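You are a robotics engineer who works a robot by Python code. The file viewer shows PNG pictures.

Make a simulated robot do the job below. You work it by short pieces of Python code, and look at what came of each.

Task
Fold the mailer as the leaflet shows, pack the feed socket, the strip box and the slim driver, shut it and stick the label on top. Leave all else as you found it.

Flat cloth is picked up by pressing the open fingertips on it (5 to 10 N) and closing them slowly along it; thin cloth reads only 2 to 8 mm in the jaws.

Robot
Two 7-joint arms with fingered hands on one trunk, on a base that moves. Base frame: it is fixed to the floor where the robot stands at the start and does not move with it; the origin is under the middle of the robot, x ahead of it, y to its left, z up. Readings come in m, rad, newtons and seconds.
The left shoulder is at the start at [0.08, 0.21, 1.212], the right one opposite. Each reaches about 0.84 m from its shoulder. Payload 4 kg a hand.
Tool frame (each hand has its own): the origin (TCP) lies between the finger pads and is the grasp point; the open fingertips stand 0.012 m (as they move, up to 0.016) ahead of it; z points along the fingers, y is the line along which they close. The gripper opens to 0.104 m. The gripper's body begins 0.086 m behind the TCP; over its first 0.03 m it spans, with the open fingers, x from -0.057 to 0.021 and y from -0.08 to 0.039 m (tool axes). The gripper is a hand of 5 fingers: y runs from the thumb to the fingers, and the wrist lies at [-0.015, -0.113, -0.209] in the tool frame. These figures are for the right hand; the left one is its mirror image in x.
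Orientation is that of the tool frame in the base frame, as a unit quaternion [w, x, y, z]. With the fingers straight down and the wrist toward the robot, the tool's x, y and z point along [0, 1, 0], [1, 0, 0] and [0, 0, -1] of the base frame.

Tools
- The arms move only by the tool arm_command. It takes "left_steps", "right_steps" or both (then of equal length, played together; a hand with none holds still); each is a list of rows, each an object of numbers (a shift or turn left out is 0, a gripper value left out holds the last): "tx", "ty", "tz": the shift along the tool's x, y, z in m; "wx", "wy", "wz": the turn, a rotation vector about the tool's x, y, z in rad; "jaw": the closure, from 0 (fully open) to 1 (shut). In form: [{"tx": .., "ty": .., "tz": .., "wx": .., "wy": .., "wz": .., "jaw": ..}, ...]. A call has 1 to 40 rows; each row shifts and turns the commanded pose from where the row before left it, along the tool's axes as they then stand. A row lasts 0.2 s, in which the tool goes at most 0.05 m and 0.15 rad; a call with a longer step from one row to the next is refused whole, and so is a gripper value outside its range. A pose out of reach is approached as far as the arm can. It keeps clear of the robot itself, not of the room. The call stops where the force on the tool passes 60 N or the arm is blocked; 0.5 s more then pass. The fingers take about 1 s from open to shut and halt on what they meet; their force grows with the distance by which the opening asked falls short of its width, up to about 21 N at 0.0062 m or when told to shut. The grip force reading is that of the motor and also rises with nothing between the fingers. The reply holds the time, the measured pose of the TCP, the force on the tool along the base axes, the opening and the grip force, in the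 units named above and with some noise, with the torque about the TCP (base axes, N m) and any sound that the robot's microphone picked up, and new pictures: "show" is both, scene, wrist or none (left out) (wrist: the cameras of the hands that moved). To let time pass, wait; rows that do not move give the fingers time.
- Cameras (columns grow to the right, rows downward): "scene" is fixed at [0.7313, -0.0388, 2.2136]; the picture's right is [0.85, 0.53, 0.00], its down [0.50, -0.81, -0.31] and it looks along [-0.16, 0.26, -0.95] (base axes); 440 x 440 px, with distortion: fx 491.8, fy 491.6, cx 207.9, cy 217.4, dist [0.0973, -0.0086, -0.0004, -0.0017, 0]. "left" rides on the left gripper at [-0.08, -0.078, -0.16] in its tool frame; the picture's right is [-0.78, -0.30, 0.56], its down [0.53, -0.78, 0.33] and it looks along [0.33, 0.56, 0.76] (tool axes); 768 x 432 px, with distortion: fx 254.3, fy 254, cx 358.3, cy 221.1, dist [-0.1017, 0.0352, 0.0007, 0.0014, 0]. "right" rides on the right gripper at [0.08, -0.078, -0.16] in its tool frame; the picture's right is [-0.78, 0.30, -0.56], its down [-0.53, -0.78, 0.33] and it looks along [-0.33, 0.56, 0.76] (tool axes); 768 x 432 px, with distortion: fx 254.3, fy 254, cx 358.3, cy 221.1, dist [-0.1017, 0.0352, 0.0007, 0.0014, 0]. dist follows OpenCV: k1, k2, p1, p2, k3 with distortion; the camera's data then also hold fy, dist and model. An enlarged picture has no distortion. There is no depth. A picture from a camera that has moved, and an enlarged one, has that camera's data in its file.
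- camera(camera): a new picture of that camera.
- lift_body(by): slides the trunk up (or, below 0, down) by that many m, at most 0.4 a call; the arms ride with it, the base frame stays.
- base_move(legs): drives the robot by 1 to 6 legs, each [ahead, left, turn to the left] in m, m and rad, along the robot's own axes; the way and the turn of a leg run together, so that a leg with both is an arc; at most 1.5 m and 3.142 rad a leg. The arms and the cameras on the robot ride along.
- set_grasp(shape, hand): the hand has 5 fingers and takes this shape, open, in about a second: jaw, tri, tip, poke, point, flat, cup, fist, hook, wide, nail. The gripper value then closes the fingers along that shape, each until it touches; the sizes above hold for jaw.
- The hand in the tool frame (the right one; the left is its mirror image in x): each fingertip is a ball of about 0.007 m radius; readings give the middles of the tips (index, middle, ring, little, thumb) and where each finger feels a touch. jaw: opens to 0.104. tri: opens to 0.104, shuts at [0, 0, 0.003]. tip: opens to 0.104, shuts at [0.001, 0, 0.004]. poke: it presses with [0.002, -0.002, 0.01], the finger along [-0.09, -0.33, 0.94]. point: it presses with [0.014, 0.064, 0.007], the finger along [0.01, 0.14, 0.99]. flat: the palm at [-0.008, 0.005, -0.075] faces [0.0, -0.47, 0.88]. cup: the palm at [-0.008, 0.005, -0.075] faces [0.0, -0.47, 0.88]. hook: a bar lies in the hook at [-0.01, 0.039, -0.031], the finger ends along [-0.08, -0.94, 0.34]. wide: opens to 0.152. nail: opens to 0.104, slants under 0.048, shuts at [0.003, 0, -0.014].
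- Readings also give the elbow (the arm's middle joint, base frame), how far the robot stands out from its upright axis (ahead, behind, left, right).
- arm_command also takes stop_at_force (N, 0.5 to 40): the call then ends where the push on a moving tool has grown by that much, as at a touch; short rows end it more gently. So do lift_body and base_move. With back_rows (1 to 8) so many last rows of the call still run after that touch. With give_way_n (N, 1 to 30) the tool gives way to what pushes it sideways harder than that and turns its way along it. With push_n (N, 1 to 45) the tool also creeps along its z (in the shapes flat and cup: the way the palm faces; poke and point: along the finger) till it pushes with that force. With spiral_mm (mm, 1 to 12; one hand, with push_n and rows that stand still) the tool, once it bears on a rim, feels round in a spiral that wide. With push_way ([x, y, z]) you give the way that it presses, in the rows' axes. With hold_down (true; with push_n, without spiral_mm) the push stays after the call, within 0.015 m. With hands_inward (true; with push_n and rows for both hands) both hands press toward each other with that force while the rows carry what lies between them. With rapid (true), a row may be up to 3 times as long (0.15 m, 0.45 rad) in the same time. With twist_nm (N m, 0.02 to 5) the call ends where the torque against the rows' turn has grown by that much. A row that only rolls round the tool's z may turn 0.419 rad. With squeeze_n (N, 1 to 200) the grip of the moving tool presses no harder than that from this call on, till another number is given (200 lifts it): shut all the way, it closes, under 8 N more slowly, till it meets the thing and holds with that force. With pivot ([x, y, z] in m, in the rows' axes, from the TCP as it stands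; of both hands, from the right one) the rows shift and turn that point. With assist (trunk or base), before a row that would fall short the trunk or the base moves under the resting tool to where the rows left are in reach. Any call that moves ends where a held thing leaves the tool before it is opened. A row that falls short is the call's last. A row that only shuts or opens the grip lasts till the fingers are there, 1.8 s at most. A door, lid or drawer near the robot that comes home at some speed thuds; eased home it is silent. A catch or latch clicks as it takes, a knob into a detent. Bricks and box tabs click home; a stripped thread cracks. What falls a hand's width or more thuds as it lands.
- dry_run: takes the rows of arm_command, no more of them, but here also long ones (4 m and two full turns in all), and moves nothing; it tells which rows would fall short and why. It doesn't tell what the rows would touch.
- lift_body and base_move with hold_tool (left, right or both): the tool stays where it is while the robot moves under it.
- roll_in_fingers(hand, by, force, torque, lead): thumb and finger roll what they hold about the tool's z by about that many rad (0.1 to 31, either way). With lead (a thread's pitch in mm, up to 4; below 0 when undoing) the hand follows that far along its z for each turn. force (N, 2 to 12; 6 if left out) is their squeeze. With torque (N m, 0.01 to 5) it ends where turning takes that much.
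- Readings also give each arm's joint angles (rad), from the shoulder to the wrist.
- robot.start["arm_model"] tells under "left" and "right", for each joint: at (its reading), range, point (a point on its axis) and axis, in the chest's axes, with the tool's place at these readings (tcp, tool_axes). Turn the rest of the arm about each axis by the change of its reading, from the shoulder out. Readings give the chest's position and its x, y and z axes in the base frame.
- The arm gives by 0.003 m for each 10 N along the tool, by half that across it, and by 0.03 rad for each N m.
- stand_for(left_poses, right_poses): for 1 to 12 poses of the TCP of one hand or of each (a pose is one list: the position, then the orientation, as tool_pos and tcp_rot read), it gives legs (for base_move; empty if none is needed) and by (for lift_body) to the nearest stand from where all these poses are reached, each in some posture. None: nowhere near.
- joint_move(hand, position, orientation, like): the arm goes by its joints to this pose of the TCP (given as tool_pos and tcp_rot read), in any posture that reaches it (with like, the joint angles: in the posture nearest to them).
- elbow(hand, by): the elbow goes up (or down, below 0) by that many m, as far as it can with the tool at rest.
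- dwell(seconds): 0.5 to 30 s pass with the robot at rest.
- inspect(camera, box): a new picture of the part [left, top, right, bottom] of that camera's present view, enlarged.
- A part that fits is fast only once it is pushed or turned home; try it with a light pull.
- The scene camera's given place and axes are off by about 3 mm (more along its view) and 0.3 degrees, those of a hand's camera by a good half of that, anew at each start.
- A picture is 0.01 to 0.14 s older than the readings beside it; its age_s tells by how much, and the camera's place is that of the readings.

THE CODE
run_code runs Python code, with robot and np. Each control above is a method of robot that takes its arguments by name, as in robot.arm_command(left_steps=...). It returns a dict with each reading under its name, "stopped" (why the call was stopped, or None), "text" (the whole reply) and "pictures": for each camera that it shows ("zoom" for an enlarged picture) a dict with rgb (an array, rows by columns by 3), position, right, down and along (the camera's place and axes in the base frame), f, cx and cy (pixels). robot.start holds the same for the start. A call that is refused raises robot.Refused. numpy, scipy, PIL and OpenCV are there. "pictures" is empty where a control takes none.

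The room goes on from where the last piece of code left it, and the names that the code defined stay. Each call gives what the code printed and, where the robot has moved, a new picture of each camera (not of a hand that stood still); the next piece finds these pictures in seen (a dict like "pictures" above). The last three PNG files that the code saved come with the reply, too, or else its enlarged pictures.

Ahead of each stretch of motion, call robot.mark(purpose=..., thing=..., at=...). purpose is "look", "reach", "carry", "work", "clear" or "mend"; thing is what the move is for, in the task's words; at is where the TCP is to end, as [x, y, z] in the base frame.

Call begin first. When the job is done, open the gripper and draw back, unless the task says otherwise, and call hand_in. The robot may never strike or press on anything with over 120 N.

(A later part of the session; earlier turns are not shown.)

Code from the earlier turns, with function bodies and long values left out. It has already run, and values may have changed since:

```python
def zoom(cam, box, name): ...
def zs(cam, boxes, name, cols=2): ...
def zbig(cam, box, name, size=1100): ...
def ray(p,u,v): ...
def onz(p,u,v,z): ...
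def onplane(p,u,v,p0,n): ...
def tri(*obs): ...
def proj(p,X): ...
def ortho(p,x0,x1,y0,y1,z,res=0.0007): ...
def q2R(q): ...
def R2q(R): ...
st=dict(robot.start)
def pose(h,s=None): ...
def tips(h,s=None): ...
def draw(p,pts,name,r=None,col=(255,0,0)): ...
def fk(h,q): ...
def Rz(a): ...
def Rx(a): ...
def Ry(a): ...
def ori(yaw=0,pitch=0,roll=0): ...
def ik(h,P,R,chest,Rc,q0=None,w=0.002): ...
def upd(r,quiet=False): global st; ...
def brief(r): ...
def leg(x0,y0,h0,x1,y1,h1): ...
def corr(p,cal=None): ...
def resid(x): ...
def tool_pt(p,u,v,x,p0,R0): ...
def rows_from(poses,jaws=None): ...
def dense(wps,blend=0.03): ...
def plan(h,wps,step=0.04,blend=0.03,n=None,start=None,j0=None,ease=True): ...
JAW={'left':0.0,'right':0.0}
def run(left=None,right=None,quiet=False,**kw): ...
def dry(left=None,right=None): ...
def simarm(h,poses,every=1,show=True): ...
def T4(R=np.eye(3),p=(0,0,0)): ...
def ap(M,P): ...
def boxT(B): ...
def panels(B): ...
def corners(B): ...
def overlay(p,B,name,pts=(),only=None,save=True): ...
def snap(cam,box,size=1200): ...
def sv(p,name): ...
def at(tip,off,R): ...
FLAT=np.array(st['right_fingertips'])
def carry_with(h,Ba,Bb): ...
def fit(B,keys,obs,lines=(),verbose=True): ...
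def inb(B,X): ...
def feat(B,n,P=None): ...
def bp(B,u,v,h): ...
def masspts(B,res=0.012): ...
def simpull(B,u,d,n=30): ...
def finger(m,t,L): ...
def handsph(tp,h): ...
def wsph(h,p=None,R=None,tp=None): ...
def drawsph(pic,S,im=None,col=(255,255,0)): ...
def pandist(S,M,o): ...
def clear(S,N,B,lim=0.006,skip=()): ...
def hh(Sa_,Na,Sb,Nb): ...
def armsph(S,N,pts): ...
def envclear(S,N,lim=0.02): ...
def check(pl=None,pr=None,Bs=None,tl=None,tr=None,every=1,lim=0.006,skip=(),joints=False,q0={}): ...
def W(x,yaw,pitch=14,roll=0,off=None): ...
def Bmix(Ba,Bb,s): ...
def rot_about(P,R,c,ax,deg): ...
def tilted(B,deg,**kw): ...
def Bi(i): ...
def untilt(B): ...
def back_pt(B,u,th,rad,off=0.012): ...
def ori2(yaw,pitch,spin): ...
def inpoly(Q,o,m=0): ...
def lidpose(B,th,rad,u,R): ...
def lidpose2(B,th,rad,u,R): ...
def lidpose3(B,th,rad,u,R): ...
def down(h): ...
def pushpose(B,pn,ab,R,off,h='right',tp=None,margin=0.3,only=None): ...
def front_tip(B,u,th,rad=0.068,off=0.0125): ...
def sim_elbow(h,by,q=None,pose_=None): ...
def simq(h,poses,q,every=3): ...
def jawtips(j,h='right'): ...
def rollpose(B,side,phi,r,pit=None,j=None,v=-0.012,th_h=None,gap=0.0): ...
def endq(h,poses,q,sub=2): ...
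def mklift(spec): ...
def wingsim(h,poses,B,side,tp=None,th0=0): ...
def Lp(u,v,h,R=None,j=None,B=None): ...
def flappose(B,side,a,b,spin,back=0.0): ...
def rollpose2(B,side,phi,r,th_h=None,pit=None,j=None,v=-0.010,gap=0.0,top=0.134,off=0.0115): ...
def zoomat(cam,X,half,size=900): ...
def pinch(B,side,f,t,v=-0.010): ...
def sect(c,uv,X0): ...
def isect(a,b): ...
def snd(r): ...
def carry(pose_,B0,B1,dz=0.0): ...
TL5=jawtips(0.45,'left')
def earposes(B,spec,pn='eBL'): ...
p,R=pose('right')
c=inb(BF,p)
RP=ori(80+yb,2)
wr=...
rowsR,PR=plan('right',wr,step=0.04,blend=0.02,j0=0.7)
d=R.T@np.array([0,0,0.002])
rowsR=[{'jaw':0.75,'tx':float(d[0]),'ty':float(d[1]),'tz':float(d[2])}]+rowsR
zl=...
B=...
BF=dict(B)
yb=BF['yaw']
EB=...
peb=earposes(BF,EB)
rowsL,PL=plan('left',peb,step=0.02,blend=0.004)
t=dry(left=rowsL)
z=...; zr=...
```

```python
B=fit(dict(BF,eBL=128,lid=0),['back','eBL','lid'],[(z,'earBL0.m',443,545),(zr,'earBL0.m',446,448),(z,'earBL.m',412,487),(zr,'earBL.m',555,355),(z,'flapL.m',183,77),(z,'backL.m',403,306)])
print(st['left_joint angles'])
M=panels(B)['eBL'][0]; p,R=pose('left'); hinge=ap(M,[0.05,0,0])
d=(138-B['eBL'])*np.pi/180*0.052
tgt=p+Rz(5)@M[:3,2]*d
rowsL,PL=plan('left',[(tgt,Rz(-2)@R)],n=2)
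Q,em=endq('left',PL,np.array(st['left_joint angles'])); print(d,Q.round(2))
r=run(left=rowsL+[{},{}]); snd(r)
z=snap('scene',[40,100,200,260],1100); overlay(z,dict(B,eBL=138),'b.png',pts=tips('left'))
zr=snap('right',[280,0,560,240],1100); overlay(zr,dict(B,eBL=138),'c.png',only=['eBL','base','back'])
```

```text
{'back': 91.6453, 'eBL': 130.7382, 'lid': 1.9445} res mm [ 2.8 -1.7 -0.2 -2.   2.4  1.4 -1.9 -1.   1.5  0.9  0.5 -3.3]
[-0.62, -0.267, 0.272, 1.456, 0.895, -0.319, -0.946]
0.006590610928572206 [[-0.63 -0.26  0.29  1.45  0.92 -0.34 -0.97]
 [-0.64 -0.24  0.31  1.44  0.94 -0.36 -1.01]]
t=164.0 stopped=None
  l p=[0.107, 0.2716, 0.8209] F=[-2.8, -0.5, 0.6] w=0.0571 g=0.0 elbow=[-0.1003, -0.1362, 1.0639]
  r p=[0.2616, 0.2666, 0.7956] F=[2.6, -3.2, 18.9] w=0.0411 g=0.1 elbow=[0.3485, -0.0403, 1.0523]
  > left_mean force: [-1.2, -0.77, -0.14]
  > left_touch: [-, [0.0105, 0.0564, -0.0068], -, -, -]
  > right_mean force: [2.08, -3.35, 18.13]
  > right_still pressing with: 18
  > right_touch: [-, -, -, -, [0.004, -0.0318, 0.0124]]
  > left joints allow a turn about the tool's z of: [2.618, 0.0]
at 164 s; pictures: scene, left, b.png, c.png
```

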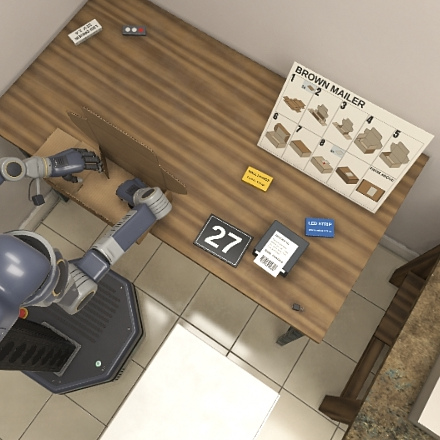

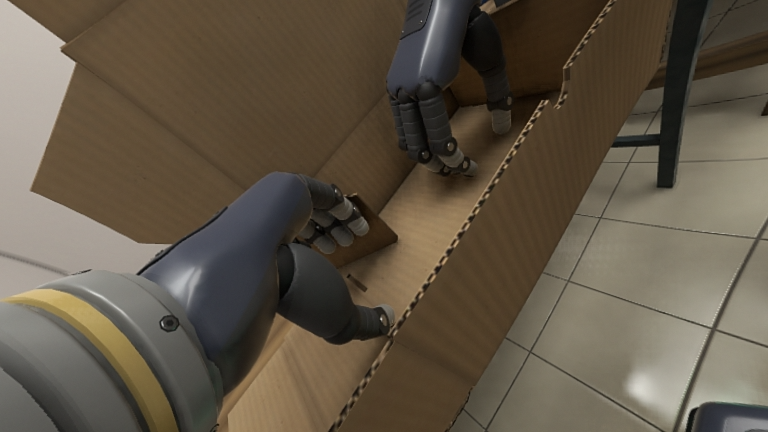

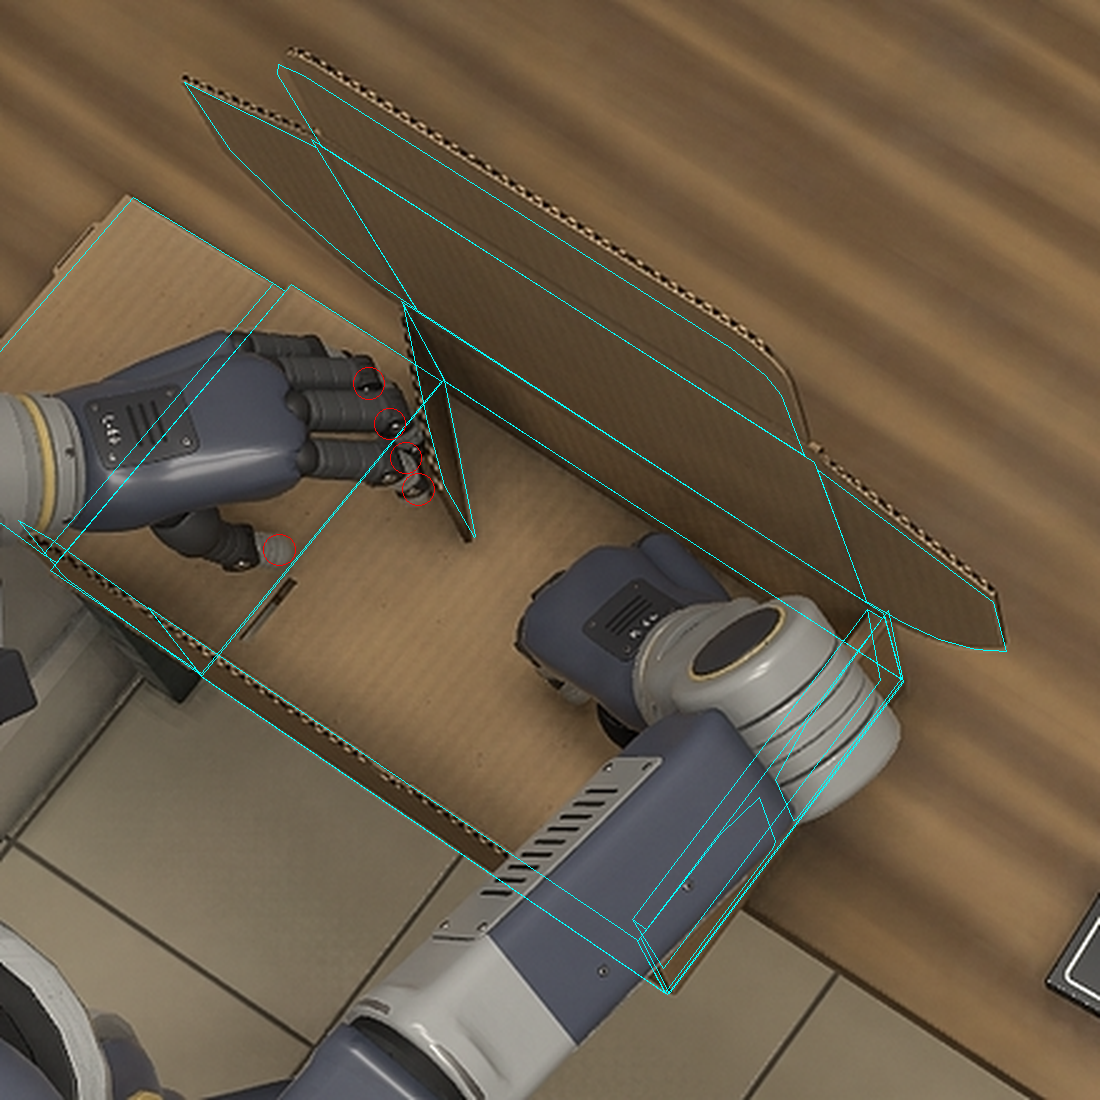

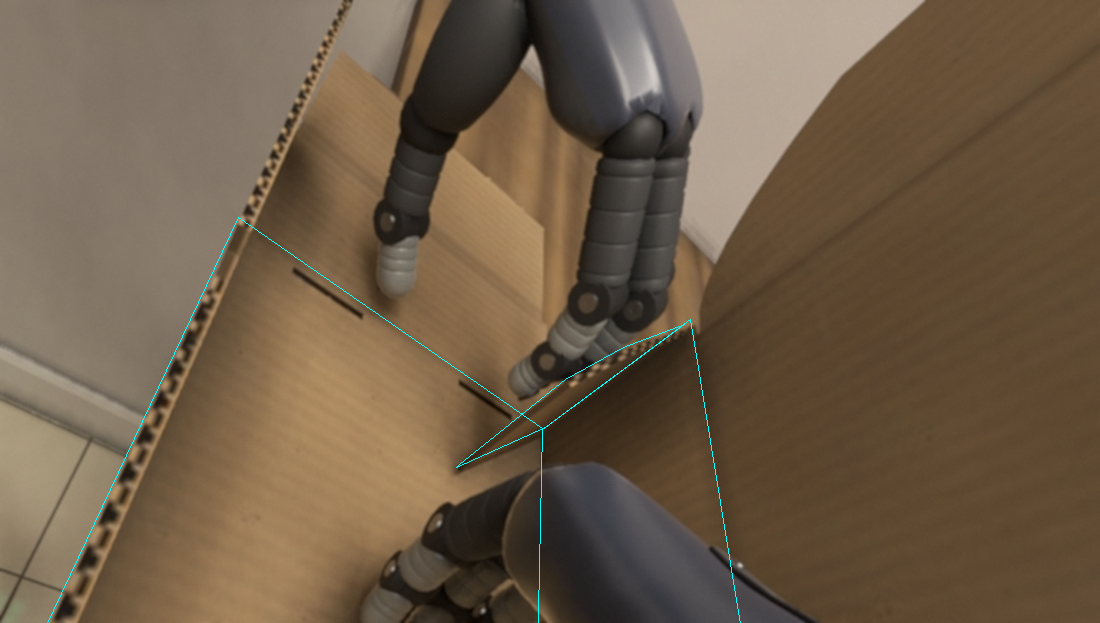

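```python
BF=dict(B,eBL=95); yb=BF['yaw']; T=boxT(BF)[:3,:3]
FLATL=FLAT*np.array([-1,1,1]); MIDL=FLATL[1]
def mkfront(B,EF):
    L=[]
    for ps,lev,y_,p_ in EF:
        R=ori(-y_+B['yaw'],p_); p,n,Q=pushpose(dict(B,eFL=ps),'eFL',(-0.03,lev),R,MIDL,h='left',tp=FLATL); L.append((p,R))
    return L
def mkliftL(B,spec):
    L=[]
    for th,yaw,pit,rol,v,s in spec:
        R=ori(-yaw+B['yaw'],pit,-rol)
        p,nm,ab=pushpose(dict(B,oL=th),'iL',(v,s-0.0965),R,MIDL,h='left',tp=FLATL,margin=0.0); L.append((p,R))
    return L
EF=[(0,0.062,28,12),(22,0.062,38,12),(45,0.062,53,12),(68,0.062,68,12),(90,0.062,80,12),(116,0.064,90,12),(138,0.070,94,12)]
pefL=mkfront(BF,EF)
pre0=(pefL[0][0]+T@[0,-0.016,0],pefL[0][1])
p,R=pose('left')
wA=[(bp(BF,-0.16,-0.012,0.045),ori(-34+yb,16,0),0.45),(bp(BF,-0.215,-0.03,0.105),ori(-32+yb,12,0),0.3),(bp(BF,-0.235,-0.17,0.1),ori(-28+yb,10,0),0.1),(pre0[0]+[0,-0.004,0.02],pre0[1],0.0),pre0+(0.0,)]
wB=[(bp(BF,-0.16,-0.012,0.042),ori(-34+yb,16,0),0.45),(bp(BF,-0.268,-0.04,0.04),ori(-30+yb,12,0),0.45),(bp(BF,-0.268,-0.17,0.035),ori(-28+yb,11,0),0.4),pre0+(0.3,)]
q0=np.array(st['left_joint angles'])
for nm,w in(('A',wA),('B',wB)):
    rows,P=plan('left',w,step=0.04,blend=0.025); Q,em=endq('left',P,q0); print(nm,len(rows),'\n',Q[::2].round(2),Q[-1].round(2),em)
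    r2,P2=plan('left',pefL,step=0.02,blend=0.004,start=P[-1]); Q2,em=endq('left',P2,Q[-1]); print('ear\n',Q2[::3].round(2),Q2[-1].round(2),em)
print(inb(BF,pre0[0]))
qq=check(pl=pefL,Bs=lambda i:dict(BF,eFL=EF[i][0]),tl=FLATL,joints=True,lim=0.008,skip=('oR','bR','iR','eFR','eBR','base'),q0={'left':Q[-1]})
```

```text
A 12 
 [[-0.64 -0.26  0.33  1.47  0.94 -0.4  -1.01]
 [-0.58 -0.34  0.44  1.64  0.85 -0.63 -0.93]
 [-0.52 -0.51  0.46  1.87  0.83 -0.73 -0.84]
 [-0.45 -0.81  0.34  1.97  0.93 -0.53 -0.91]
 [-0.75 -0.97  0.22  1.8   1.29 -0.06 -1.1 ]
 [-1.07 -0.92  0.1   1.58  1.21  0.31 -0.8 ]] [-1.1  -0.89  0.1   1.53  1.2   0.33 -0.78] 7.326360761913143e-05
ear
 [[-1.1  -0.88  0.12  1.53  1.2   0.31 -0.78]
 [-1.4  -0.91  0.25  1.5   1.16  0.3  -0.6 ]
 [-1.75 -0.99  0.3   1.43  1.09  0.38 -0.35]
 [-1.85 -1.01  0.42  1.33  0.5   0.36  0.19]
 [-1.85 -0.94  0.63  1.22 -0.34  0.47  0.84]
 [-1.85 -0.79  0.94  1.1  -0.96  0.74  1.16]
 [-1.85 -0.43  1.57  1.03 -1.71  1.19  1.23]
 [-1.85 -0.37  1.57  1.1  -1.82  1.2   1.21]] [-1.85 -0.36  1.57  1.11 -1.83  1.2   1.21] 0.030067926445251556
B 12 
 [[-0.64 -0.26  0.33  1.46  0.94 -0.4  -1.01]
 [-0.61 -0.33  0.47  1.54  0.97 -0.56 -1.06]
 [-0.59 -0.39  0.63  1.55  1.07 -0.69 -1.18]
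 [-0.5  -0.61  0.51  1.65  1.23 -0.59 -1.28]
 [-0.36 -0.79  0.36  1.68  1.47 -0.49 -1.56]
 [-0.2  -0.78  0.23  1.56  1.66 -0.48 -1.89]] [-0.17 -0.78  0.21  1.53  1.69 -0.49 -1.95] 1.3245104018605052e-05
ear
 [[-0.19 -0.76  0.21  1.53  1.67 -0.48 -1.91]
 [-0.37 -0.66  0.36  1.5   1.54 -0.58 -1.77]
 [-0.55 -0.55  0.55  1.43  1.46 -0.77 -1.75]
 [-0.74 -0.44  0.79  1.33  1.37 -0.97 -1.78]
 [-1.01 -0.31  1.12  1.22  1.26 -1.17 -1.84]
 [-1.54 -0.32  1.52  1.1   1.28 -1.23 -1.89]
 [-1.85 -0.43  1.57  1.03  1.43 -1.19 -1.92]
 [-1.85 -0.37  1.57  1.1   1.32 -1.2  -1.93]] [-1.85 -0.36  1.57  1.11  1.31 -1.2  -1.94] 0.030062506326503934
[-0.2291 -0.2079 -0.012 ]
0 idxtip-idx 199  | L: eFL/midtip(out)0 eFL/ringtip(out)-2  [-0.21 -0.74  0.22  1.53  1.64 -0.46 -1.87] | R:  TABLE/idxtip 5 
1 midtip-idx 188  | L: eFL/midtip(out)0 eFL/ringtip(out)2  [-0.4  -0.63  0.41  1.48  1.51 -0.64 -1.76] | R:  TABLE/idxtip 5 
2 midtip-idx 171  | L: eFL/midtip(out)-0 eFL/ringtip(out)5  [-0.68 -0.46  0.73  1.36  1.39 -0.93 -1.77] | R:  TABLE/idxtip 5 
3 midtip-idx 148  | L: eFL/midtip(out)0  [-1.25 -0.38  1.2   1.19  1.37 -1.11 -1.83] | R:  TABLE/idxtip 5 
4 midtip-idx 125  | L: eFL/midtip(out)0  [-1.77 -0.47  1.46  1.04  1.51 -1.14 -1.89] | R:  TABLE/idxtip 5 
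5 midtip-idx 97  | L: eFL/idxtip(out)2 eFL/midtip(out)0 eBL/ring(out)5 eBL/ringtip(out)2  IKERR 0.020[-1.85 -0.41  1.57  1.07  1.38 -1.19 -1.93] | R:  TABLE/idxtip 5 
6 midtip-idx 77  | L: eFL/idxtip(out)0 eFL/midtip(out)6 eBL/ring(in)2 eBL/lit(out)-3 eBL/littip(out)-8  IKERR 0.030[-1.85 -0.36  1.57  1.11  1.31 -1.2  -1.94] | R:  TABLE/idxtip 5
at 164 s; pictures: none, as the robot has not moved
```

```python
def mkfront2(B,EF):
    L=[]
    for ps,lev,hh_,y_,p_,off in EF:
        R=ori(-y_+B['yaw'],p_); p,n,Q=pushpose(dict(B,eFL=ps),'eFL',(-hh_,lev),R,FLATL[off],h='left',tp=FLATL,margin=0.0); L.append((p,R)); print(ps,n,Q.round(3),inb(B,p+R@FLATL[0]).round(3))
    return L
EF=[(0,0.068,0.040,8,-28,1),(22,0.060,0.050,8,-28,0),(45,0.064,0.050,8,-29,0),(68,0.068,0.050,9,-30,0),(90,0.07,0.050,10,-32,0),(116,0.07,0.050,12,-34,0),(140,0.07,0.05,14,-36,0)]
pefL=mkfront2(BF,EF)
pre0=(pefL[0][0]+T@[0,-0.016,0],pefL[0][1]); print(inb(BF,pre0[0]))
wA=[(bp(BF,-0.155,-0.012,0.05),ori(-32+yb,14,0),0.45),(bp(BF,-0.2,-0.04,0.135),ori(-22+yb,-4,0),0.3),(bp(BF,-0.208,-0.19,0.135),ori(-10+yb,-24,0),0.1),pre0+(0.0,)]
rowsA,PA=plan('left',wA,step=0.042,blend=0.03); Q,em=endq('left',PA,q0); print(len(rowsA),'\n',Q[::2].round(2),Q[-1].round(2),em)
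jj=[r_.get('jaw',0.45) for r_ in [{}]+rowsA]
qq=check(pl=PA,Bs=BF,tl=lambda i:jawtips(jj[i],'left'),lim=0.012,skip=('oR','bR','iR','eFR','eBR','base'))
r2,P2=plan('left',pefL,step=0.02,blend=0.004,start=PA[-1]); Q2,em=endq('left',P2,Q[-1]); print('ear\n',Q2[::3].round(2),Q2[-1].round(2),em)
qq=check(pl=pefL,Bs=lambda i:dict(BF,eFL=EF[i][0]),tl=FLATL,joints=True,lim=0.01,skip=('oR','bR','iR','eFR','eBR','base'),q0={'left':Q[-1]})
spL=[(0,20,28,0,-0.060,0.145),(12,20,28,-8,-0.060,0.145),(28,21,28,-22,-0.053,0.144),(45,25,28,-32,-0.03,0.144),(60,33,26,-32,0.0,0.145),(75,46,22,-24,0.012,0.148),(87,66,20,-11,0.004,0.154),(90,88,20,0,-0.012,0.158)]
liftL=mkliftL(BF,spL)
R0=ori(-20+yb,27)
def WL(u,v,h,yaw,pit,roll=0): R=ori(-yaw+yb,pit,-roll); return (at(bp(BF,u,v,h),MIDL,R),R)
relL=[WL(-0.14,-0.02,0.046,14,-32),WL(-0.2,-0.04,0.045,22,-18),WL(-0.255,-0.115,0.025,26,10),WL(-0.272,-0.118,-0.024,20,27),WL(-0.277,-0.062,-0.024,20,27)]
r3,P3=plan('left',relL,step=0.04,blend=0.02,start=P2[-1]); Q3,em=endq('left',P3,Q2[-1]); print('to wing\n',Q3[::2].round(2),Q3[-1].round(2),em)
r4,P4=plan('left',liftL,step=0.03,blend=0.01,start=P3[-1]); Q4,em=endq('left',P4,Q3[-1]); print('lift\n',Q4[::3].round(2),Q4[-1].round(2),em)
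```

```text
0 midtip [-0.04   0.068] [-0.178 -0.113  0.046]
22 idxtip [-0.05  0.06] [-0.19  -0.076  0.05 ]
45 idxtip [-0.05   0.064] [-0.183 -0.051  0.05 ]
68 idxtip [-0.05   0.068] [-0.166 -0.029  0.05 ]
90 idxtip [-0.05  0.07] [-0.141 -0.018  0.05 ]
116 idx [-0.077  0.057] [-0.113 -0.019  0.05 ]
140 idx [-0.078  0.06 ] [-0.089 -0.029  0.05 ]
[-0.2016 -0.2185  0.0716]
12 
 [[-0.62 -0.26  0.31  1.48  0.87 -0.41 -0.94]
 [-0.49 -0.3   0.3   1.71  0.49 -0.72 -0.57]
 [-0.44 -0.25  0.29  1.94  0.24 -1.13 -0.3 ]
 [-0.45 -0.36  0.21  2.09  0.11 -1.33 -0.07]
 [-0.44 -0.5   0.1   2.16  0.02 -1.44  0.13]
 [-0.44 -0.55  0.04  2.04 -0.01 -1.32  0.21]] [-0.44 -0.56  0.03  2.01 -0.02 -1.3   0.22] 1.6607914030941408e-05
0 idx-mid 59  | L: eBL/ring(in)6 eBL/ringtip(in)4 eBL/lit(out)-9 eBL/littip(out)-9   | R:  TABLE/idxtip 5 
1 idx-mid 71  | L: eBL/mid(in)10 eBL/midtip(in)5 eBL/ring(in)-6 eBL/ringtip(in)-8 eBL/lit(out)3 eBL/littip(out)3  
2 idx-mid 96  | L: eBL/idx(in)-4 eBL/idxtip(in)-8 eBL/mid(out)-6 eBL/midtip(out)-6 eBL/ring(out)9 eBL/ringtip(out)9  
3 idx-mid 122  | L: eBL/idxtip(out)12  
4 idx-mid 146  | L:   
5 idxtip-mid 168  | L:   
6 idx-idx 181  | L:   
7 idx-idx 190  | L:   
8 idx-idx 206  | L:   
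9 cam-elbow 206  | L:   
10 cam-elbow 196  | L:   
11 cam-elbow 191  | L:   
12 cam-elbow 190  | L:   
ear
 [[-0.43 -0.53  0.04  2.   -0.01 -1.31  0.21]
 [-0.42 -0.36  0.14  1.92  0.04 -1.41  0.1 ]
 [-0.44 -0.13  0.13  1.78  0.01 -1.53  0.1 ]
 [-0.51  0.02  0.06  1.66 -0.01 -1.64  0.18]] [-0.54  0.05  0.03  1.64 -0.   -1.67  0.21] 2.128470158114163e-06
0 thumbtip-idx 192  | L: eFL/mid(out)6 eFL/midtip(out)0 eFL/ring(out)8 eFL/ringtip(out)5  [-0.43 -0.5   0.06  1.98 -0.   -1.33  0.2 ] | R:  TABLE/idxtip 5 
1 thumbtip-idx 179  | L: eFL/idx(out)8 eFL/idxtip(out)0 eFL/mid(out)0 eFL/midtip(out)-4  [-0.41 -0.37  0.14  1.93  0.04 -1.4   0.1 ] | R:  TABLE/idxtip 5 
2 thumbtip-idx 161  | L: eFL/idx(out)6 eFL/idxtip(out)-0 eFL/mid(out)9 eFL/midtip(out)6 eFL/thumbtip(out)2  [-0.42 -0.26  0.15  1.86  0.03 -1.47  0.08] | R:  TABLE/idxtip 5 
3 thumbtip-idx 137  | L: eFL/idx(out)3 eFL/idxtip(out)-0 eFL/thumbtip(in)2  [-0.43 -0.15  0.14  1.79  0.01 -1.52  0.09] | R:  TABLE/idxtip 5 
4 thumbtip-idx 112  | L: eFL/idx(out)0 eFL/idxtip(out)0  [-0.46 -0.06  0.1   1.72 -0.   -1.58  0.13] | R:  TABLE/idxtip 5 
5 thumbtip-idx 89  | L: eFL/idx(out)-0 eFL/idxtip(out)2 eBL/mid(out)7 eBL/midtip(out)4  [-0.5   0.01  0.07  1.67 -0.01 -1.63  0.17] | R:  TABLE/idxtip 5 
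6 idxtip-idx 75  | L: eFL/idx(out)0 eFL/idxtip(out)3  [-0.54  0.05  0.03  1.64 -0.   -1.67  0.21] | R:  TABLE/idxtip 5 
to wing
 [[-0.53 -0.    0.05  1.69 -0.01 -1.64  0.18]
 [-0.47 -0.27  0.15  1.85  0.05 -1.38 -0.04]
 [-0.44 -0.56  0.27  1.88  0.28 -0.95 -0.33]
 [-0.64 -0.82  0.34  1.74  0.71 -0.38 -0.58]
 [-1.12 -0.95  0.17  1.43  0.85  0.39 -0.34]
 [-1.15 -0.7   0.08  0.93  0.77  0.86 -0.14]
 [-1.28 -0.6   0.2   0.79  0.76  0.89 -0.06]] [-1.31 -0.6   0.23  0.79  0.76  0.87 -0.05] 2.9690526850003117e-05
lift
 [[-1.29 -0.62  0.23  0.84  0.76  0.87 -0.08]
 [-1.08 -0.73  0.24  1.15  0.76  0.72 -0.47]
 [-0.92 -0.77  0.27  1.38  0.72  0.57 -0.81]
 [-1.13 -0.82  0.46  1.58  0.71  0.29 -0.8 ]
 [-1.57 -1.02  0.58  1.63  0.8   0.23 -0.53]
 [-1.79 -1.13  0.68  1.56  0.04  0.33  0.44]
 [-1.85 -1.06  0.91  1.4  -0.68  0.68  1.1 ]
 [-1.85 -0.65  1.54  1.23 -1.43  1.33  1.37]] [-1.85 -0.63  1.57  1.23 -1.46  1.36  1.37] 0.003874922810801298
at 164 s; pictures: none, as the robot has not moved
```

```python
EF=[(0,0.068,0.042,8,-32,1),(22,0.061,0.051,8,-34,0),(45,0.064,0.053,8,-37,0),(68,0.068,0.053,9,-38,0),(90,0.07,0.052,10,-37,0),(116,0.07,0.051,12,-36,0),(140,0.07,0.05,14,-36,0)]
pefL=mkfront2(BF,EF); pre0=(pefL[0][0]+T@[0,-0.016,0],pefL[0][1]); wA[-1]=pre0+(0.0,)
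rowsA,PA=plan('left',wA,step=0.042,blend=0.03); Q,em=endq('left',PA,q0)
r2,P2=plan('left',pefL,step=0.02,blend=0.004,start=PA[-1]); Q2,em=endq('left',P2,Q[-1])
qq=check(pl=pefL,Bs=lambda i:dict(BF,eFL=EF[i][0]),tl=FLATL,lim=0.01,skip=('oR','bR','iR','eFR','eBR','base'),q0={'left':Q[-1]})
tail=[WL(-0.245,-0.125,0.012,26,22),WL(-0.272,-0.118,-0.024,20,27),WL(-0.277,-0.062,-0.024,20,27)]
for nm,head in dict(a=[WL(-0.14,-0.02,0.046,30,-30),WL(-0.175,-0.03,0.04,62,-8),WL(-0.195,-0.085,0.03,50,14)],
                    b=[WL(-0.14,-0.02,0.046,35,-28),WL(-0.17,-0.02,0.04,75,0),WL(-0.19,-0.07,0.03,58,14)],
                    c=[WL(-0.14,-0.02,0.046,26,-30),WL(-0.19,-0.03,0.04,50,-8),WL(-0.225,-0.085,0.03,44,14)]).items():
    r3,P3=plan('left',head+tail,step=0.04,blend=0.02,start=P2[-1]); Q3,em=endq('left',P3,Q2[-1]); print(nm,len(r3),'to wing\n',Q3[::3].round(2),Q3[-1].round(2),em)
    r4,P4=plan('left',liftL,step=0.03,blend=0.01,start=P3[-1]); Q4,em=endq('left',P4,Q3[-1]); print('lift end',Q4[:,0].min().round(2),Q4[-1].round(2),em)
```

```text
0 midtip [-0.042  0.068] [-0.178 -0.112  0.049]
22 idxtip [-0.051  0.061] [-0.191 -0.075  0.051]
45 idxtip [-0.053  0.064] [-0.183 -0.051  0.053]
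68 idxtip [-0.053  0.068] [-0.166 -0.029  0.053]
90 idxtip [-0.052  0.07 ] [-0.141 -0.018  0.052]
116 idx [-0.079  0.058] [-0.113 -0.019  0.051]
140 idx [-0.078  0.06 ] [-0.089 -0.029  0.05 ]
0 thumbtip-idx 190  | L: eFL/mid(out)4 eFL/midtip(out)-0 eFL/ring(out)7 eFL/ringtip(out)5   | R:  TABLE/idxtip 5 
1 thumbtip-idx 178  | L: eFL/idx(out)6 eFL/idxtip(out)0 eFL/mid(out)-0 eFL/midtip(out)-3   | R:  TABLE/idxtip 5 
2 thumbtip-idx 159  | L: eFL/idx(out)4 eFL/idxtip(out)0 eFL/mid(out)8 eFL/midtip(out)7 eFL/thumbtip(out)6   | R:  TABLE/idxtip 5 
3 thumbtip-idx 136  | L: eFL/idx(out)2 eFL/idxtip(out)0 eFL/thumbtip(in)9   | R:  TABLE/idxtip 5 
4 thumbtip-idx 111  | L: eFL/idx(out)0 eFL/idxtip(out)-0   | R:  TABLE/idxtip 5 
5 thumbtip-idx 89  | L: eFL/idx(out)0 eFL/idxtip(out)2 eBL/mid(out)7 eBL/midtip(out)4   | R:  TABLE/idxtip 5 
6 idxtip-idx 75  | L: eFL/idx(out)0 eFL/idxtip(out)3   | R:  TABLE/idxtip 5 
a 20 to wing
 [[-0.54  0.02  0.05  1.66 -0.   -1.66  0.15]
 [-0.46 -0.14  0.17  1.77  0.09 -1.49 -0.34]
 [-0.37 -0.21  0.37  1.71  0.39 -1.32 -0.96]
 [-0.26 -0.28  0.53  1.56  0.78 -1.25 -1.55]
 [-0.07 -0.44  0.53  1.35  1.31 -1.12 -1.99]
 [ 0.2  -0.53  0.46  1.18  1.64 -1.06 -2.29]
 [ 0.2  -0.28  0.59  0.79  1.72 -1.11 -2.49]] [ 0.2  -0.26  0.58  0.79  1.71 -1.09 -2.48] 1.0451004949840253e-05
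lift end 0.07 [ 0.13  0.26  0.37  1.21  0.8  -1.91 -1.95] 8.393660379343239e-06
b 23 to wing
 [[-0.54  0.03  0.05  1.66 -0.   -1.65  0.16]
 [-0.47 -0.12  0.16  1.76  0.07 -1.51 -0.32]
 [-0.37 -0.16  0.33  1.69  0.35 -1.36 -0.92]
 [-0.26 -0.05  0.53  1.47  0.58 -1.44 -1.57]
 [-0.13 -0.13  0.62  1.33  0.87 -1.41 -1.91]
 [ 0.05 -0.37  0.53  1.28  1.25 -1.21 -2.07]
 [ 0.3  -0.5   0.46  1.17  1.56 -1.12 -2.3 ]
 [ 0.31 -0.26  0.57  0.79  1.64 -1.14 -2.49]] [ 0.3  -0.24  0.55  0.79  1.64 -1.12 -2.47] 1.015212466880794e-05
lift end 0.18 [ 0.21  0.26  0.27  1.21  0.84 -1.9  -1.94] 7.555725308016832e-06
c 18 to wing
 [[-0.54  0.02  0.05  1.67 -0.   -1.65  0.16]
 [-0.45 -0.19  0.19  1.79  0.11 -1.42 -0.33]
 [-0.38 -0.31  0.43  1.73  0.5  -1.19 -0.99]
 [-0.26 -0.46  0.56  1.52  1.12 -1.02 -1.65]
 [ 0.02 -0.54  0.49  1.26  1.6  -1.   -2.17]
 [ 0.13 -0.33  0.61  0.79  1.8  -1.11 -2.52]] [ 0.12 -0.27  0.6   0.79  1.78 -1.07 -2.48] 1.1110320462645968e-05
lift end -0.03 [ 0.06  0.27  0.47  1.21  0.77 -1.93 -1.97] 9.185313875591333e-06
at 164 s; pictures: none, as the robot has not moved
```

```python
t=dry(left=rowsA)
if 'every row' in t:
    robot.mark(purpose='reach',thing='mailer front left ear',at=[float(x) for x in pre0[0]])
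    r=run(left=rowsA); snd(r)
    r=upd(robot.set_grasp(shape='flat',hand='left')); JAW['left']=0.0
    print(st['left_joint angles'],inb(BF,tips('left')).round(3))
    z=snap('scene',[30,100,190,260],1100); overlay(z,dict(BF,eBL=93),'b.png',pts=tips('left'))
    zr=snap('right',[250,0,530,240],1100); overlay(zr,dict(BF,eBL=93),'c.png',only=['eBL','base','back','eFL'])
```

```text
every row is in reach
t=166.7 stopped=None
  l p=[0.0071, 0.0575, 0.8649] F=[0.0, -0.7, 0.6] w=0.0981 g=0.0 elbow=[-0.1164, -0.2004, 1.0925]
  r p=[0.2605, 0.2662, 0.7961] F=[1.8, -2.7, 17.3] w=0.0415 g=0.1 elbow=[0.3465, -0.0381, 1.053]
  > right_still pressing with: 18
  > right_touch: [-, -, -, -, [0.0041, -0.0324, 0.0115]]
  > left joints allow a turn about the tool's z of: [1.571, -1.047]
t=167.6 stopped=None
  l p=[0.0071, 0.0576, 0.8651] F=[-0.6, 0.2, 0.2] w=0.0001 g=0.1 elbow=[-0.1183, -0.2039, 1.0956]
  r p=[0.2605, 0.2663, 0.7965] F=[2.1, -2.5, 17.5] w=0.0396 g=0.1 elbow=[0.3465, -0.0381, 1.053]
  > right_still pressing with: 18
  > right_touch: [-, -, -, -, [0.0041, -0.0328, 0.0119]]
[-0.454, -0.483, 0.059, 2.011, 0.002, -1.449, 0.211] [[-0.179 -0.128  0.051]
 [-0.199 -0.12   0.041]
 [-0.221 -0.121  0.05 ]
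 [-0.244 -0.133  0.07 ]
 [-0.145 -0.156  0.093]]
at 168 s; pictures: scene, left, b.png, c.png
```

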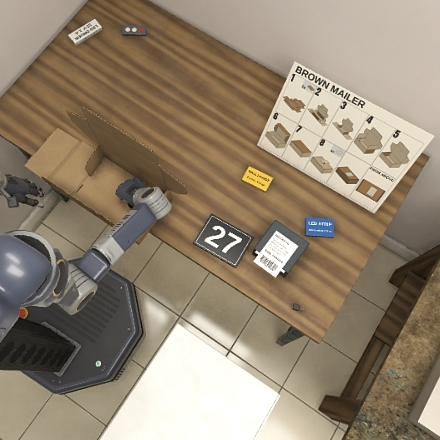

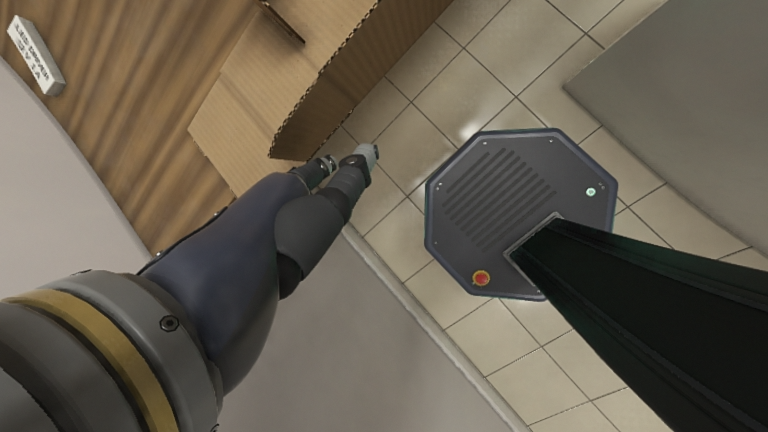

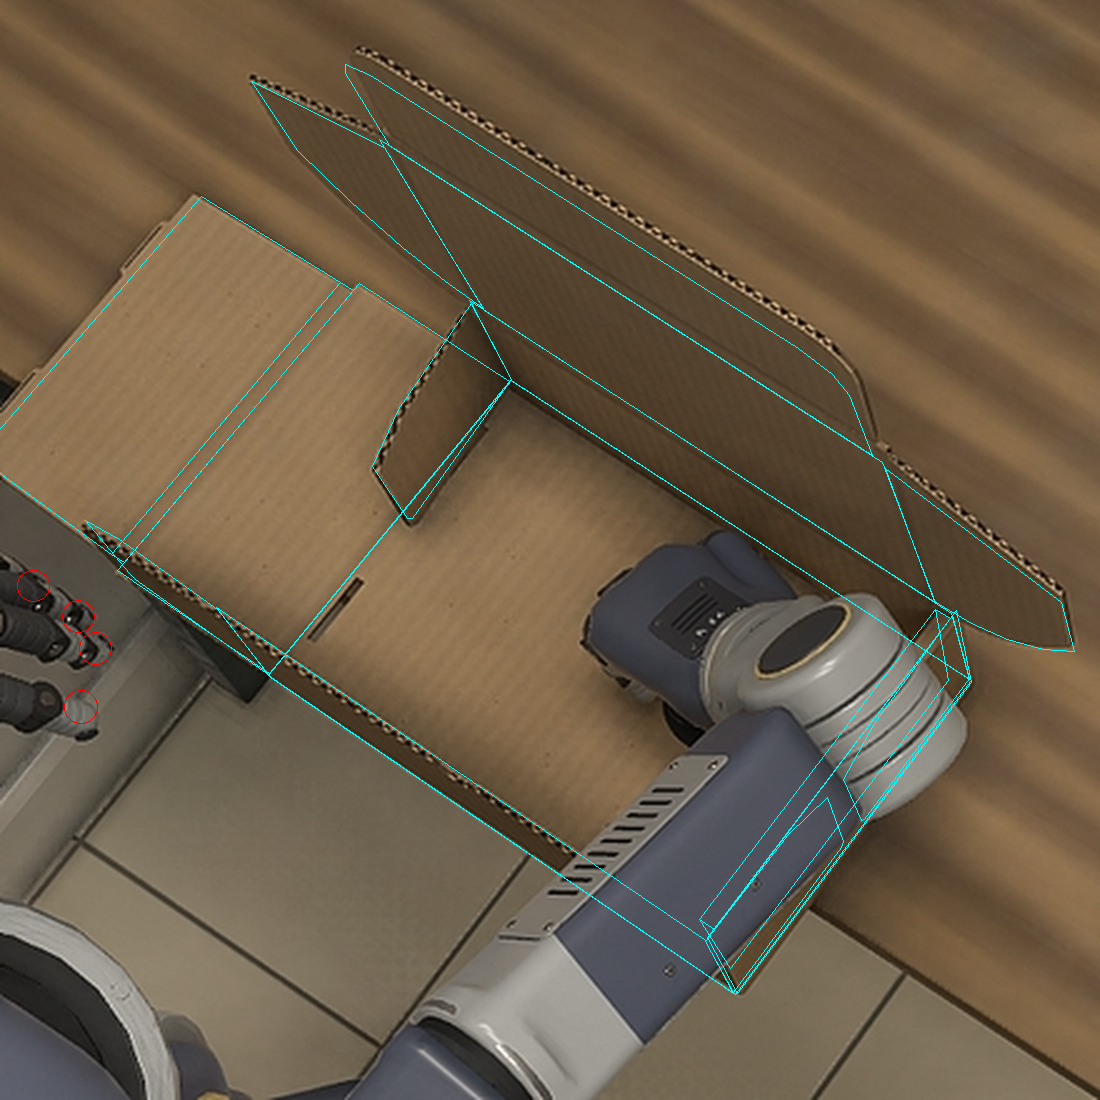

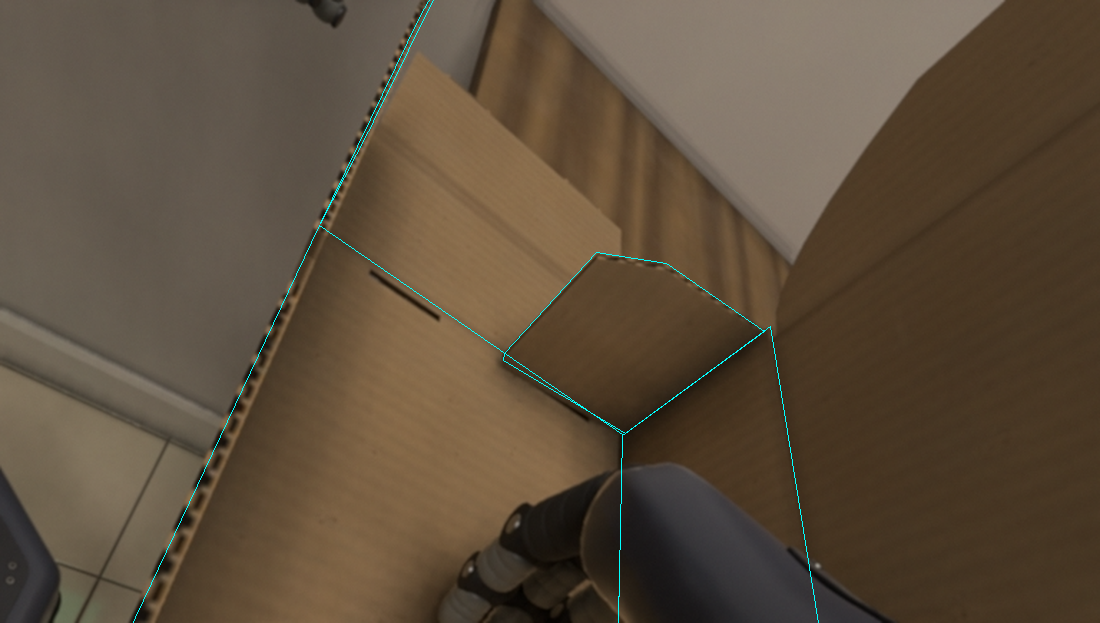

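```python
EF[-1]=(142,0.07,0.05,14,-36,0); pefL=mkfront2(BF,EF)
r2,P2=plan('left',pefL,step=0.018,blend=0.004)
t=dry(left=r2)
if 'every row' in t:
    robot.mark(purpose='work',thing='mailer front left ear',at=[float(x) for x in pefL[-1][0]])
    r=run(left=r2+[{},{}]); snd(r)
    print(st['left_joint angles'],inb(BF,tips('left')).round(3))
    z=snap('scene',[30,100,190,260],1100); overlay(z,dict(BF,eBL=94,eFL=138),'b.png',pts=tips('left'))
    zr=snap('right',[250,0,530,240],1100); overlay(zr,dict(BF,eBL=94,eFL=138),'c.png',only=['eBL','base','back','eFL'])
```

```text
0 midtip [-0.042  0.068] [-0.178 -0.112  0.049]
22 idxtip [-0.051  0.061] [-0.191 -0.075  0.051]
45 idxtip [-0.053  0.064] [-0.183 -0.051  0.053]
68 idxtip [-0.053  0.068] [-0.166 -0.029  0.053]
90 idxtip [-0.052  0.07 ] [-0.141 -0.018  0.052]
116 idx [-0.079  0.058] [-0.113 -0.019  0.051]
142 idx [-0.078  0.06 ] [-0.087 -0.03   0.05 ]
every row is in reach
t=171.5 stopped=None
  l p=[0.0959, 0.1587, 0.8699] F=[-1.1, 0.9, 0.4] w=0.0001 g=0.1 elbow=[-0.055, -0.0686, 1.052]
  r p=[0.2615, 0.2671, 0.796] F=[2.3, -2.2, 17.8] w=0.041 g=0.1 elbow=[0.3464, -0.0385, 1.0515]
  > left_mean force: [-0.75, 0.48, -0.27]
  > left_touch: [[-0.0176, 0.0755, -0.0387], -, -, -, -]
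  > right_mean force: [1.71, -1.93, 17.6]
  > right_still pressing with: 18
  > right_touch: [-, -, -, -, [0.0033, -0.0326, 0.0123]]
  > left joints allow a turn about the tool's z of: [2.443, -0.873]
[-0.555, 0.038, 0.042, 1.649, -0.002, -1.669, 0.222] [[-0.084 -0.024  0.052]
 [-0.105 -0.014  0.04 ]
 [-0.126 -0.014  0.05 ]
 [-0.152 -0.022  0.071]
 [-0.06  -0.05   0.093]]
at 172 s; pictures: scene, left, b.png, c.png
```

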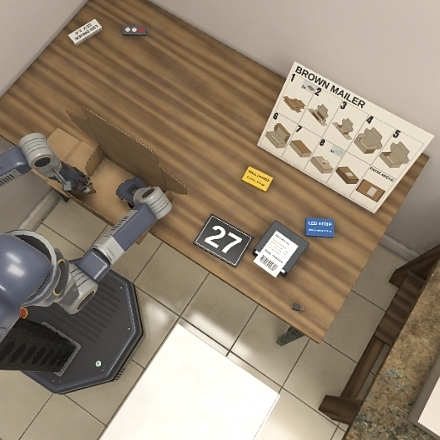

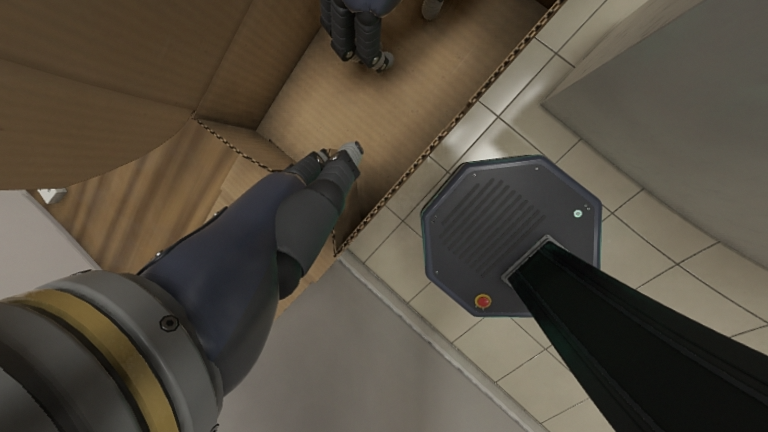

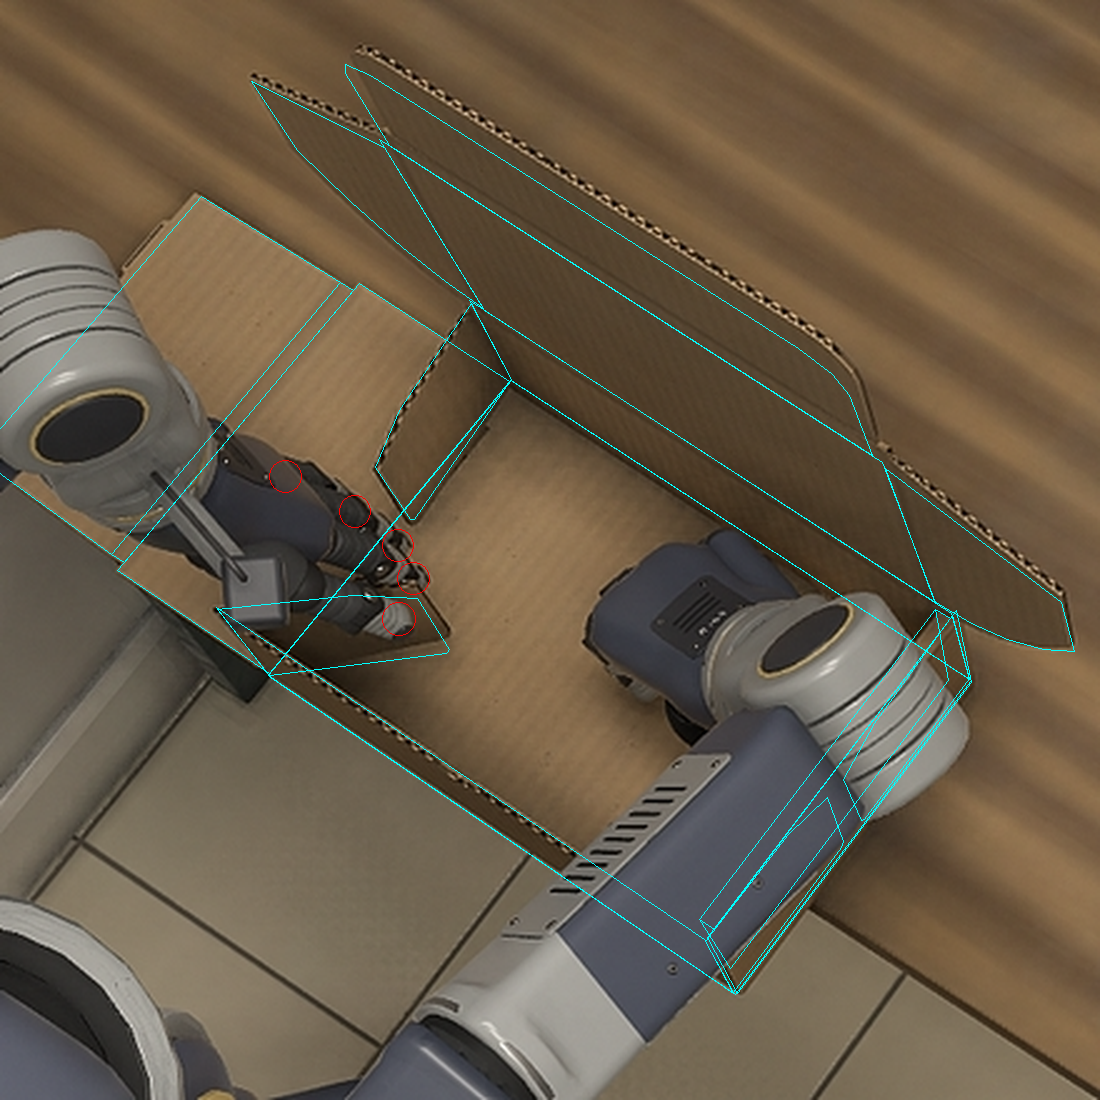

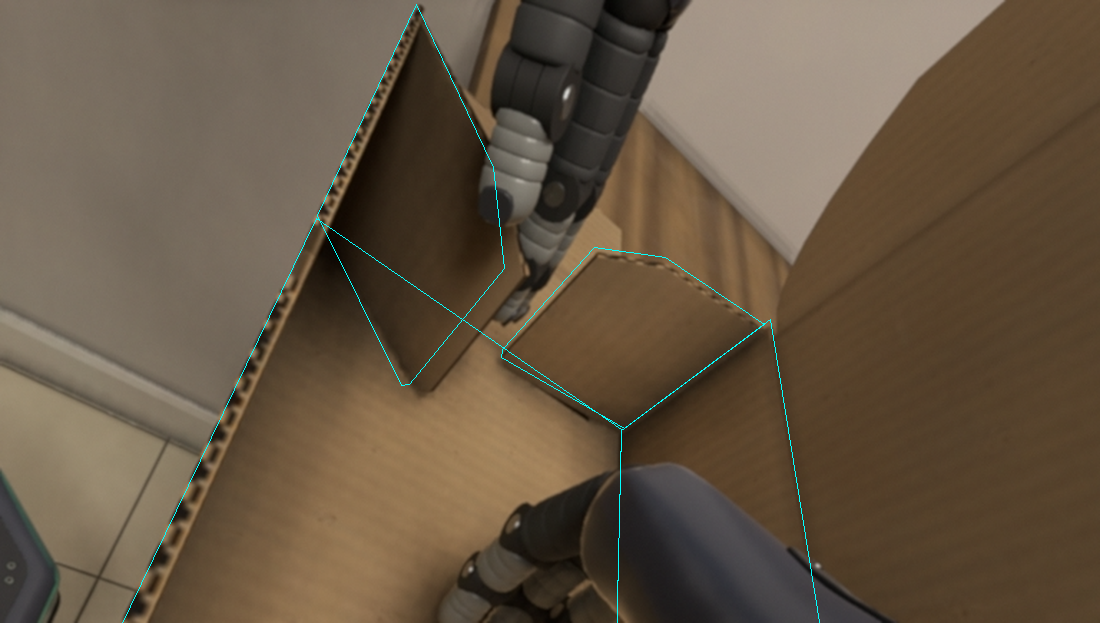

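```python
p,R=pose('left'); M=panels(dict(BF,eFL=136))['eFL'][0]
rowsE,PE=plan('left',[(p+M[:3,2]*0.004,R)],n=1)
head=[WL(-0.13,-0.012,0.052,18,-35),WL(-0.17,-0.018,0.05,42,-22),WL(-0.185,-0.035,0.04,62,-4),WL(-0.2,-0.085,0.03,50,14)]
r3,P3=plan('left',head+tail,step=0.04,blend=0.015,start=PE[-1]); Q3,em=endq('left',P3,np.array(st['left_joint angles'])); print(len(r3),Q3[-1].round(2),em)
qq=check(pl=P3,Bs=dict(BF,eFL=92,eBL=94),tl=FLATL,lim=0.012,skip=('oR','bR','iR','eFR','eBR','base'))
r4,P4=plan('left',liftL,step=0.03,blend=0.01,start=P3[-1]); Q4,em=endq('left',P4,Q3[-1]); print('lift end',Q4[:,0].min().round(2),Q4[-1].round(2),em)
print(inb(BF,[-0.06,0.2345+0.027*0.06,0.78]))
t=dry(left=rowsE+[{}]+r3)
```

```text
21 [ 0.21 -0.25  0.59  0.78  1.7  -1.1  -2.48] 1.2079029770043861e-05
0 idxtip-idx 71  | L: eFL/ring(in)-5 eFL/ringtip(in)-5 eFL/lit(out)9 eFL/littip(out)9   | R:  TABLE/thumbtip 6 
1 idxtip-idx 80  | L: eFL/mid(in)3 eFL/midtip(in)5 eFL/ring(out)-5 eFL/ringtip(out)-5 eBL/ringtip(out)12  
2 idxtip-idx 99  | L: eFL/idx(in)2 eFL/idxtip(in)3 eFL/mid(out)-6 eFL/midtip(out)-7 eBL/midtip(out)10  
3 idxtip-idx 111  | L: eFL/idx(in)-9 eFL/idxtip(in)-9 eFL/mid(out)4 eFL/midtip(out)3  
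4 idxtip-idx 122  | L: eFL/idx(out)2 eFL/idxtip(out)-2 eFL/thumbtip(in)9  
5 idxtip-idx 135  | L: eFL/idxtip(out)10 eFL/thumbtip(out)6  
6 idxtip-idx 147  | L:   
7 midtip-mid 152  | L:   
8 midtip-mid 156  | L:   
9 midtip-mid 162  | L:   
10 midtip-idx 169  | L:   
11 midtip-idx 176  | L:   
12 midtip-idx 185  | L:   
13 midtip-idx 196  | L:   
14 midtip-idx 210  | L:   
15 midtip-idx 225  | L:   
16 midtip-idx 241  | L:   
17 idxtip-idx 256  | L:   
18 idxtip-idx 274  | L:   
19 elbow-elbow 272  | L:   
20 idxtip-idx 266  | L: iL/mid(out)9 iL/midtip(out)9 iL/ring(out)8 iL/ringtip(out)8  
21 idxtip-idx 264  | L: iL/mid(out)8 iL/midtip(out)8 iL/ring(out)7 iL/ringtip(out)7  
lift end 0.08 [ 0.14  0.26  0.36  1.21  0.8  -1.91 -1.96] 8.155739911216034e-06
[-0.2766 -0.0402 -0.0025]
every row is in reach
at 172 s; pictures: scene
```

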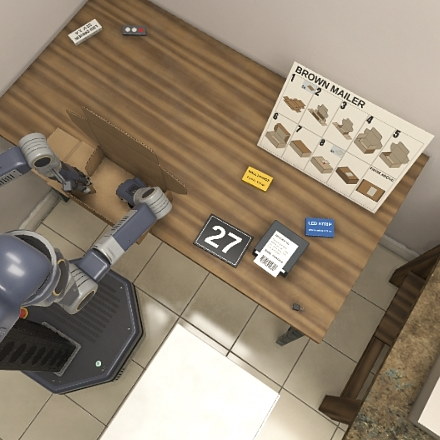

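```python
r=run(left=rowsE+[{}]); 
robot.mark(purpose='reach',thing='left side wall of the mailer',at=[float(x) for x in tail[-1][0]])
r=run(left=r3); snd(r)
print(st['left_joint angles'],inb(BF,tips('left')).round(3))
z=snap('scene',[15,100,175,260],1100); overlay(z,dict(BF,eBL=94,eFL=94),'b.png',pts=tips('left'))
zr=snap('right',[250,0,530,240],1100); overlay(zr,dict(BF,eBL=94,eFL=94),'c.png',only=['eBL','base','back','eFL'])
```

```text
t=172.3 stopped=None
  l p=[0.0978, 0.1552, 0.8708] F=[-0.7, -0.2, -0.8] w=0.0959 g=0.0 elbow=[-0.0546, -0.0693, 1.0529]
  r p=[0.2615, 0.2671, 0.796] F=[1.1, -2.3, 18.0] w=0.041 g=0.1 elbow=[0.3464, -0.0385, 1.0515]
  > left_touch: [[-0.0185, 0.0779, -0.0408], -, -, -, -]
  > right_still pressing with: 18
  > right_touch: [-, -, -, -, [0.0034, -0.033, 0.0124]]
  > left joints allow a turn about the tool's z of: [2.443, -0.873]
t=177.0 stopped=None
  l p=[-0.0865, 0.1295, 0.6922] F=[0.4, 0.1, -0.3] w=0.0 g=0.0 elbow=[-0.0197, -0.1473, 1.0681]
  r p=[0.2615, 0.2668, 0.796] F=[2.5, -2.1, 18.0] w=0.0411 g=0.2 elbow=[0.3475, -0.0363, 1.0543]
  > right_still pressing with: 18
  > right_touch: [-, -, -, -, [0.0046, -0.0316, 0.0122]]
  > left joints allow a turn about the tool's z of: [4.887, -1.047]
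[0.178, -0.258, 0.607, 0.789, 1.703, -1.096, -2.475] [[-0.261 -0.081 -0.025]
 [-0.279 -0.063 -0.026]
 [-0.302 -0.066 -0.025]
 [-0.332 -0.082 -0.029]
 [-0.249 -0.135 -0.023]]
at 177 s; pictures: scene, left, b.png, c.png
```

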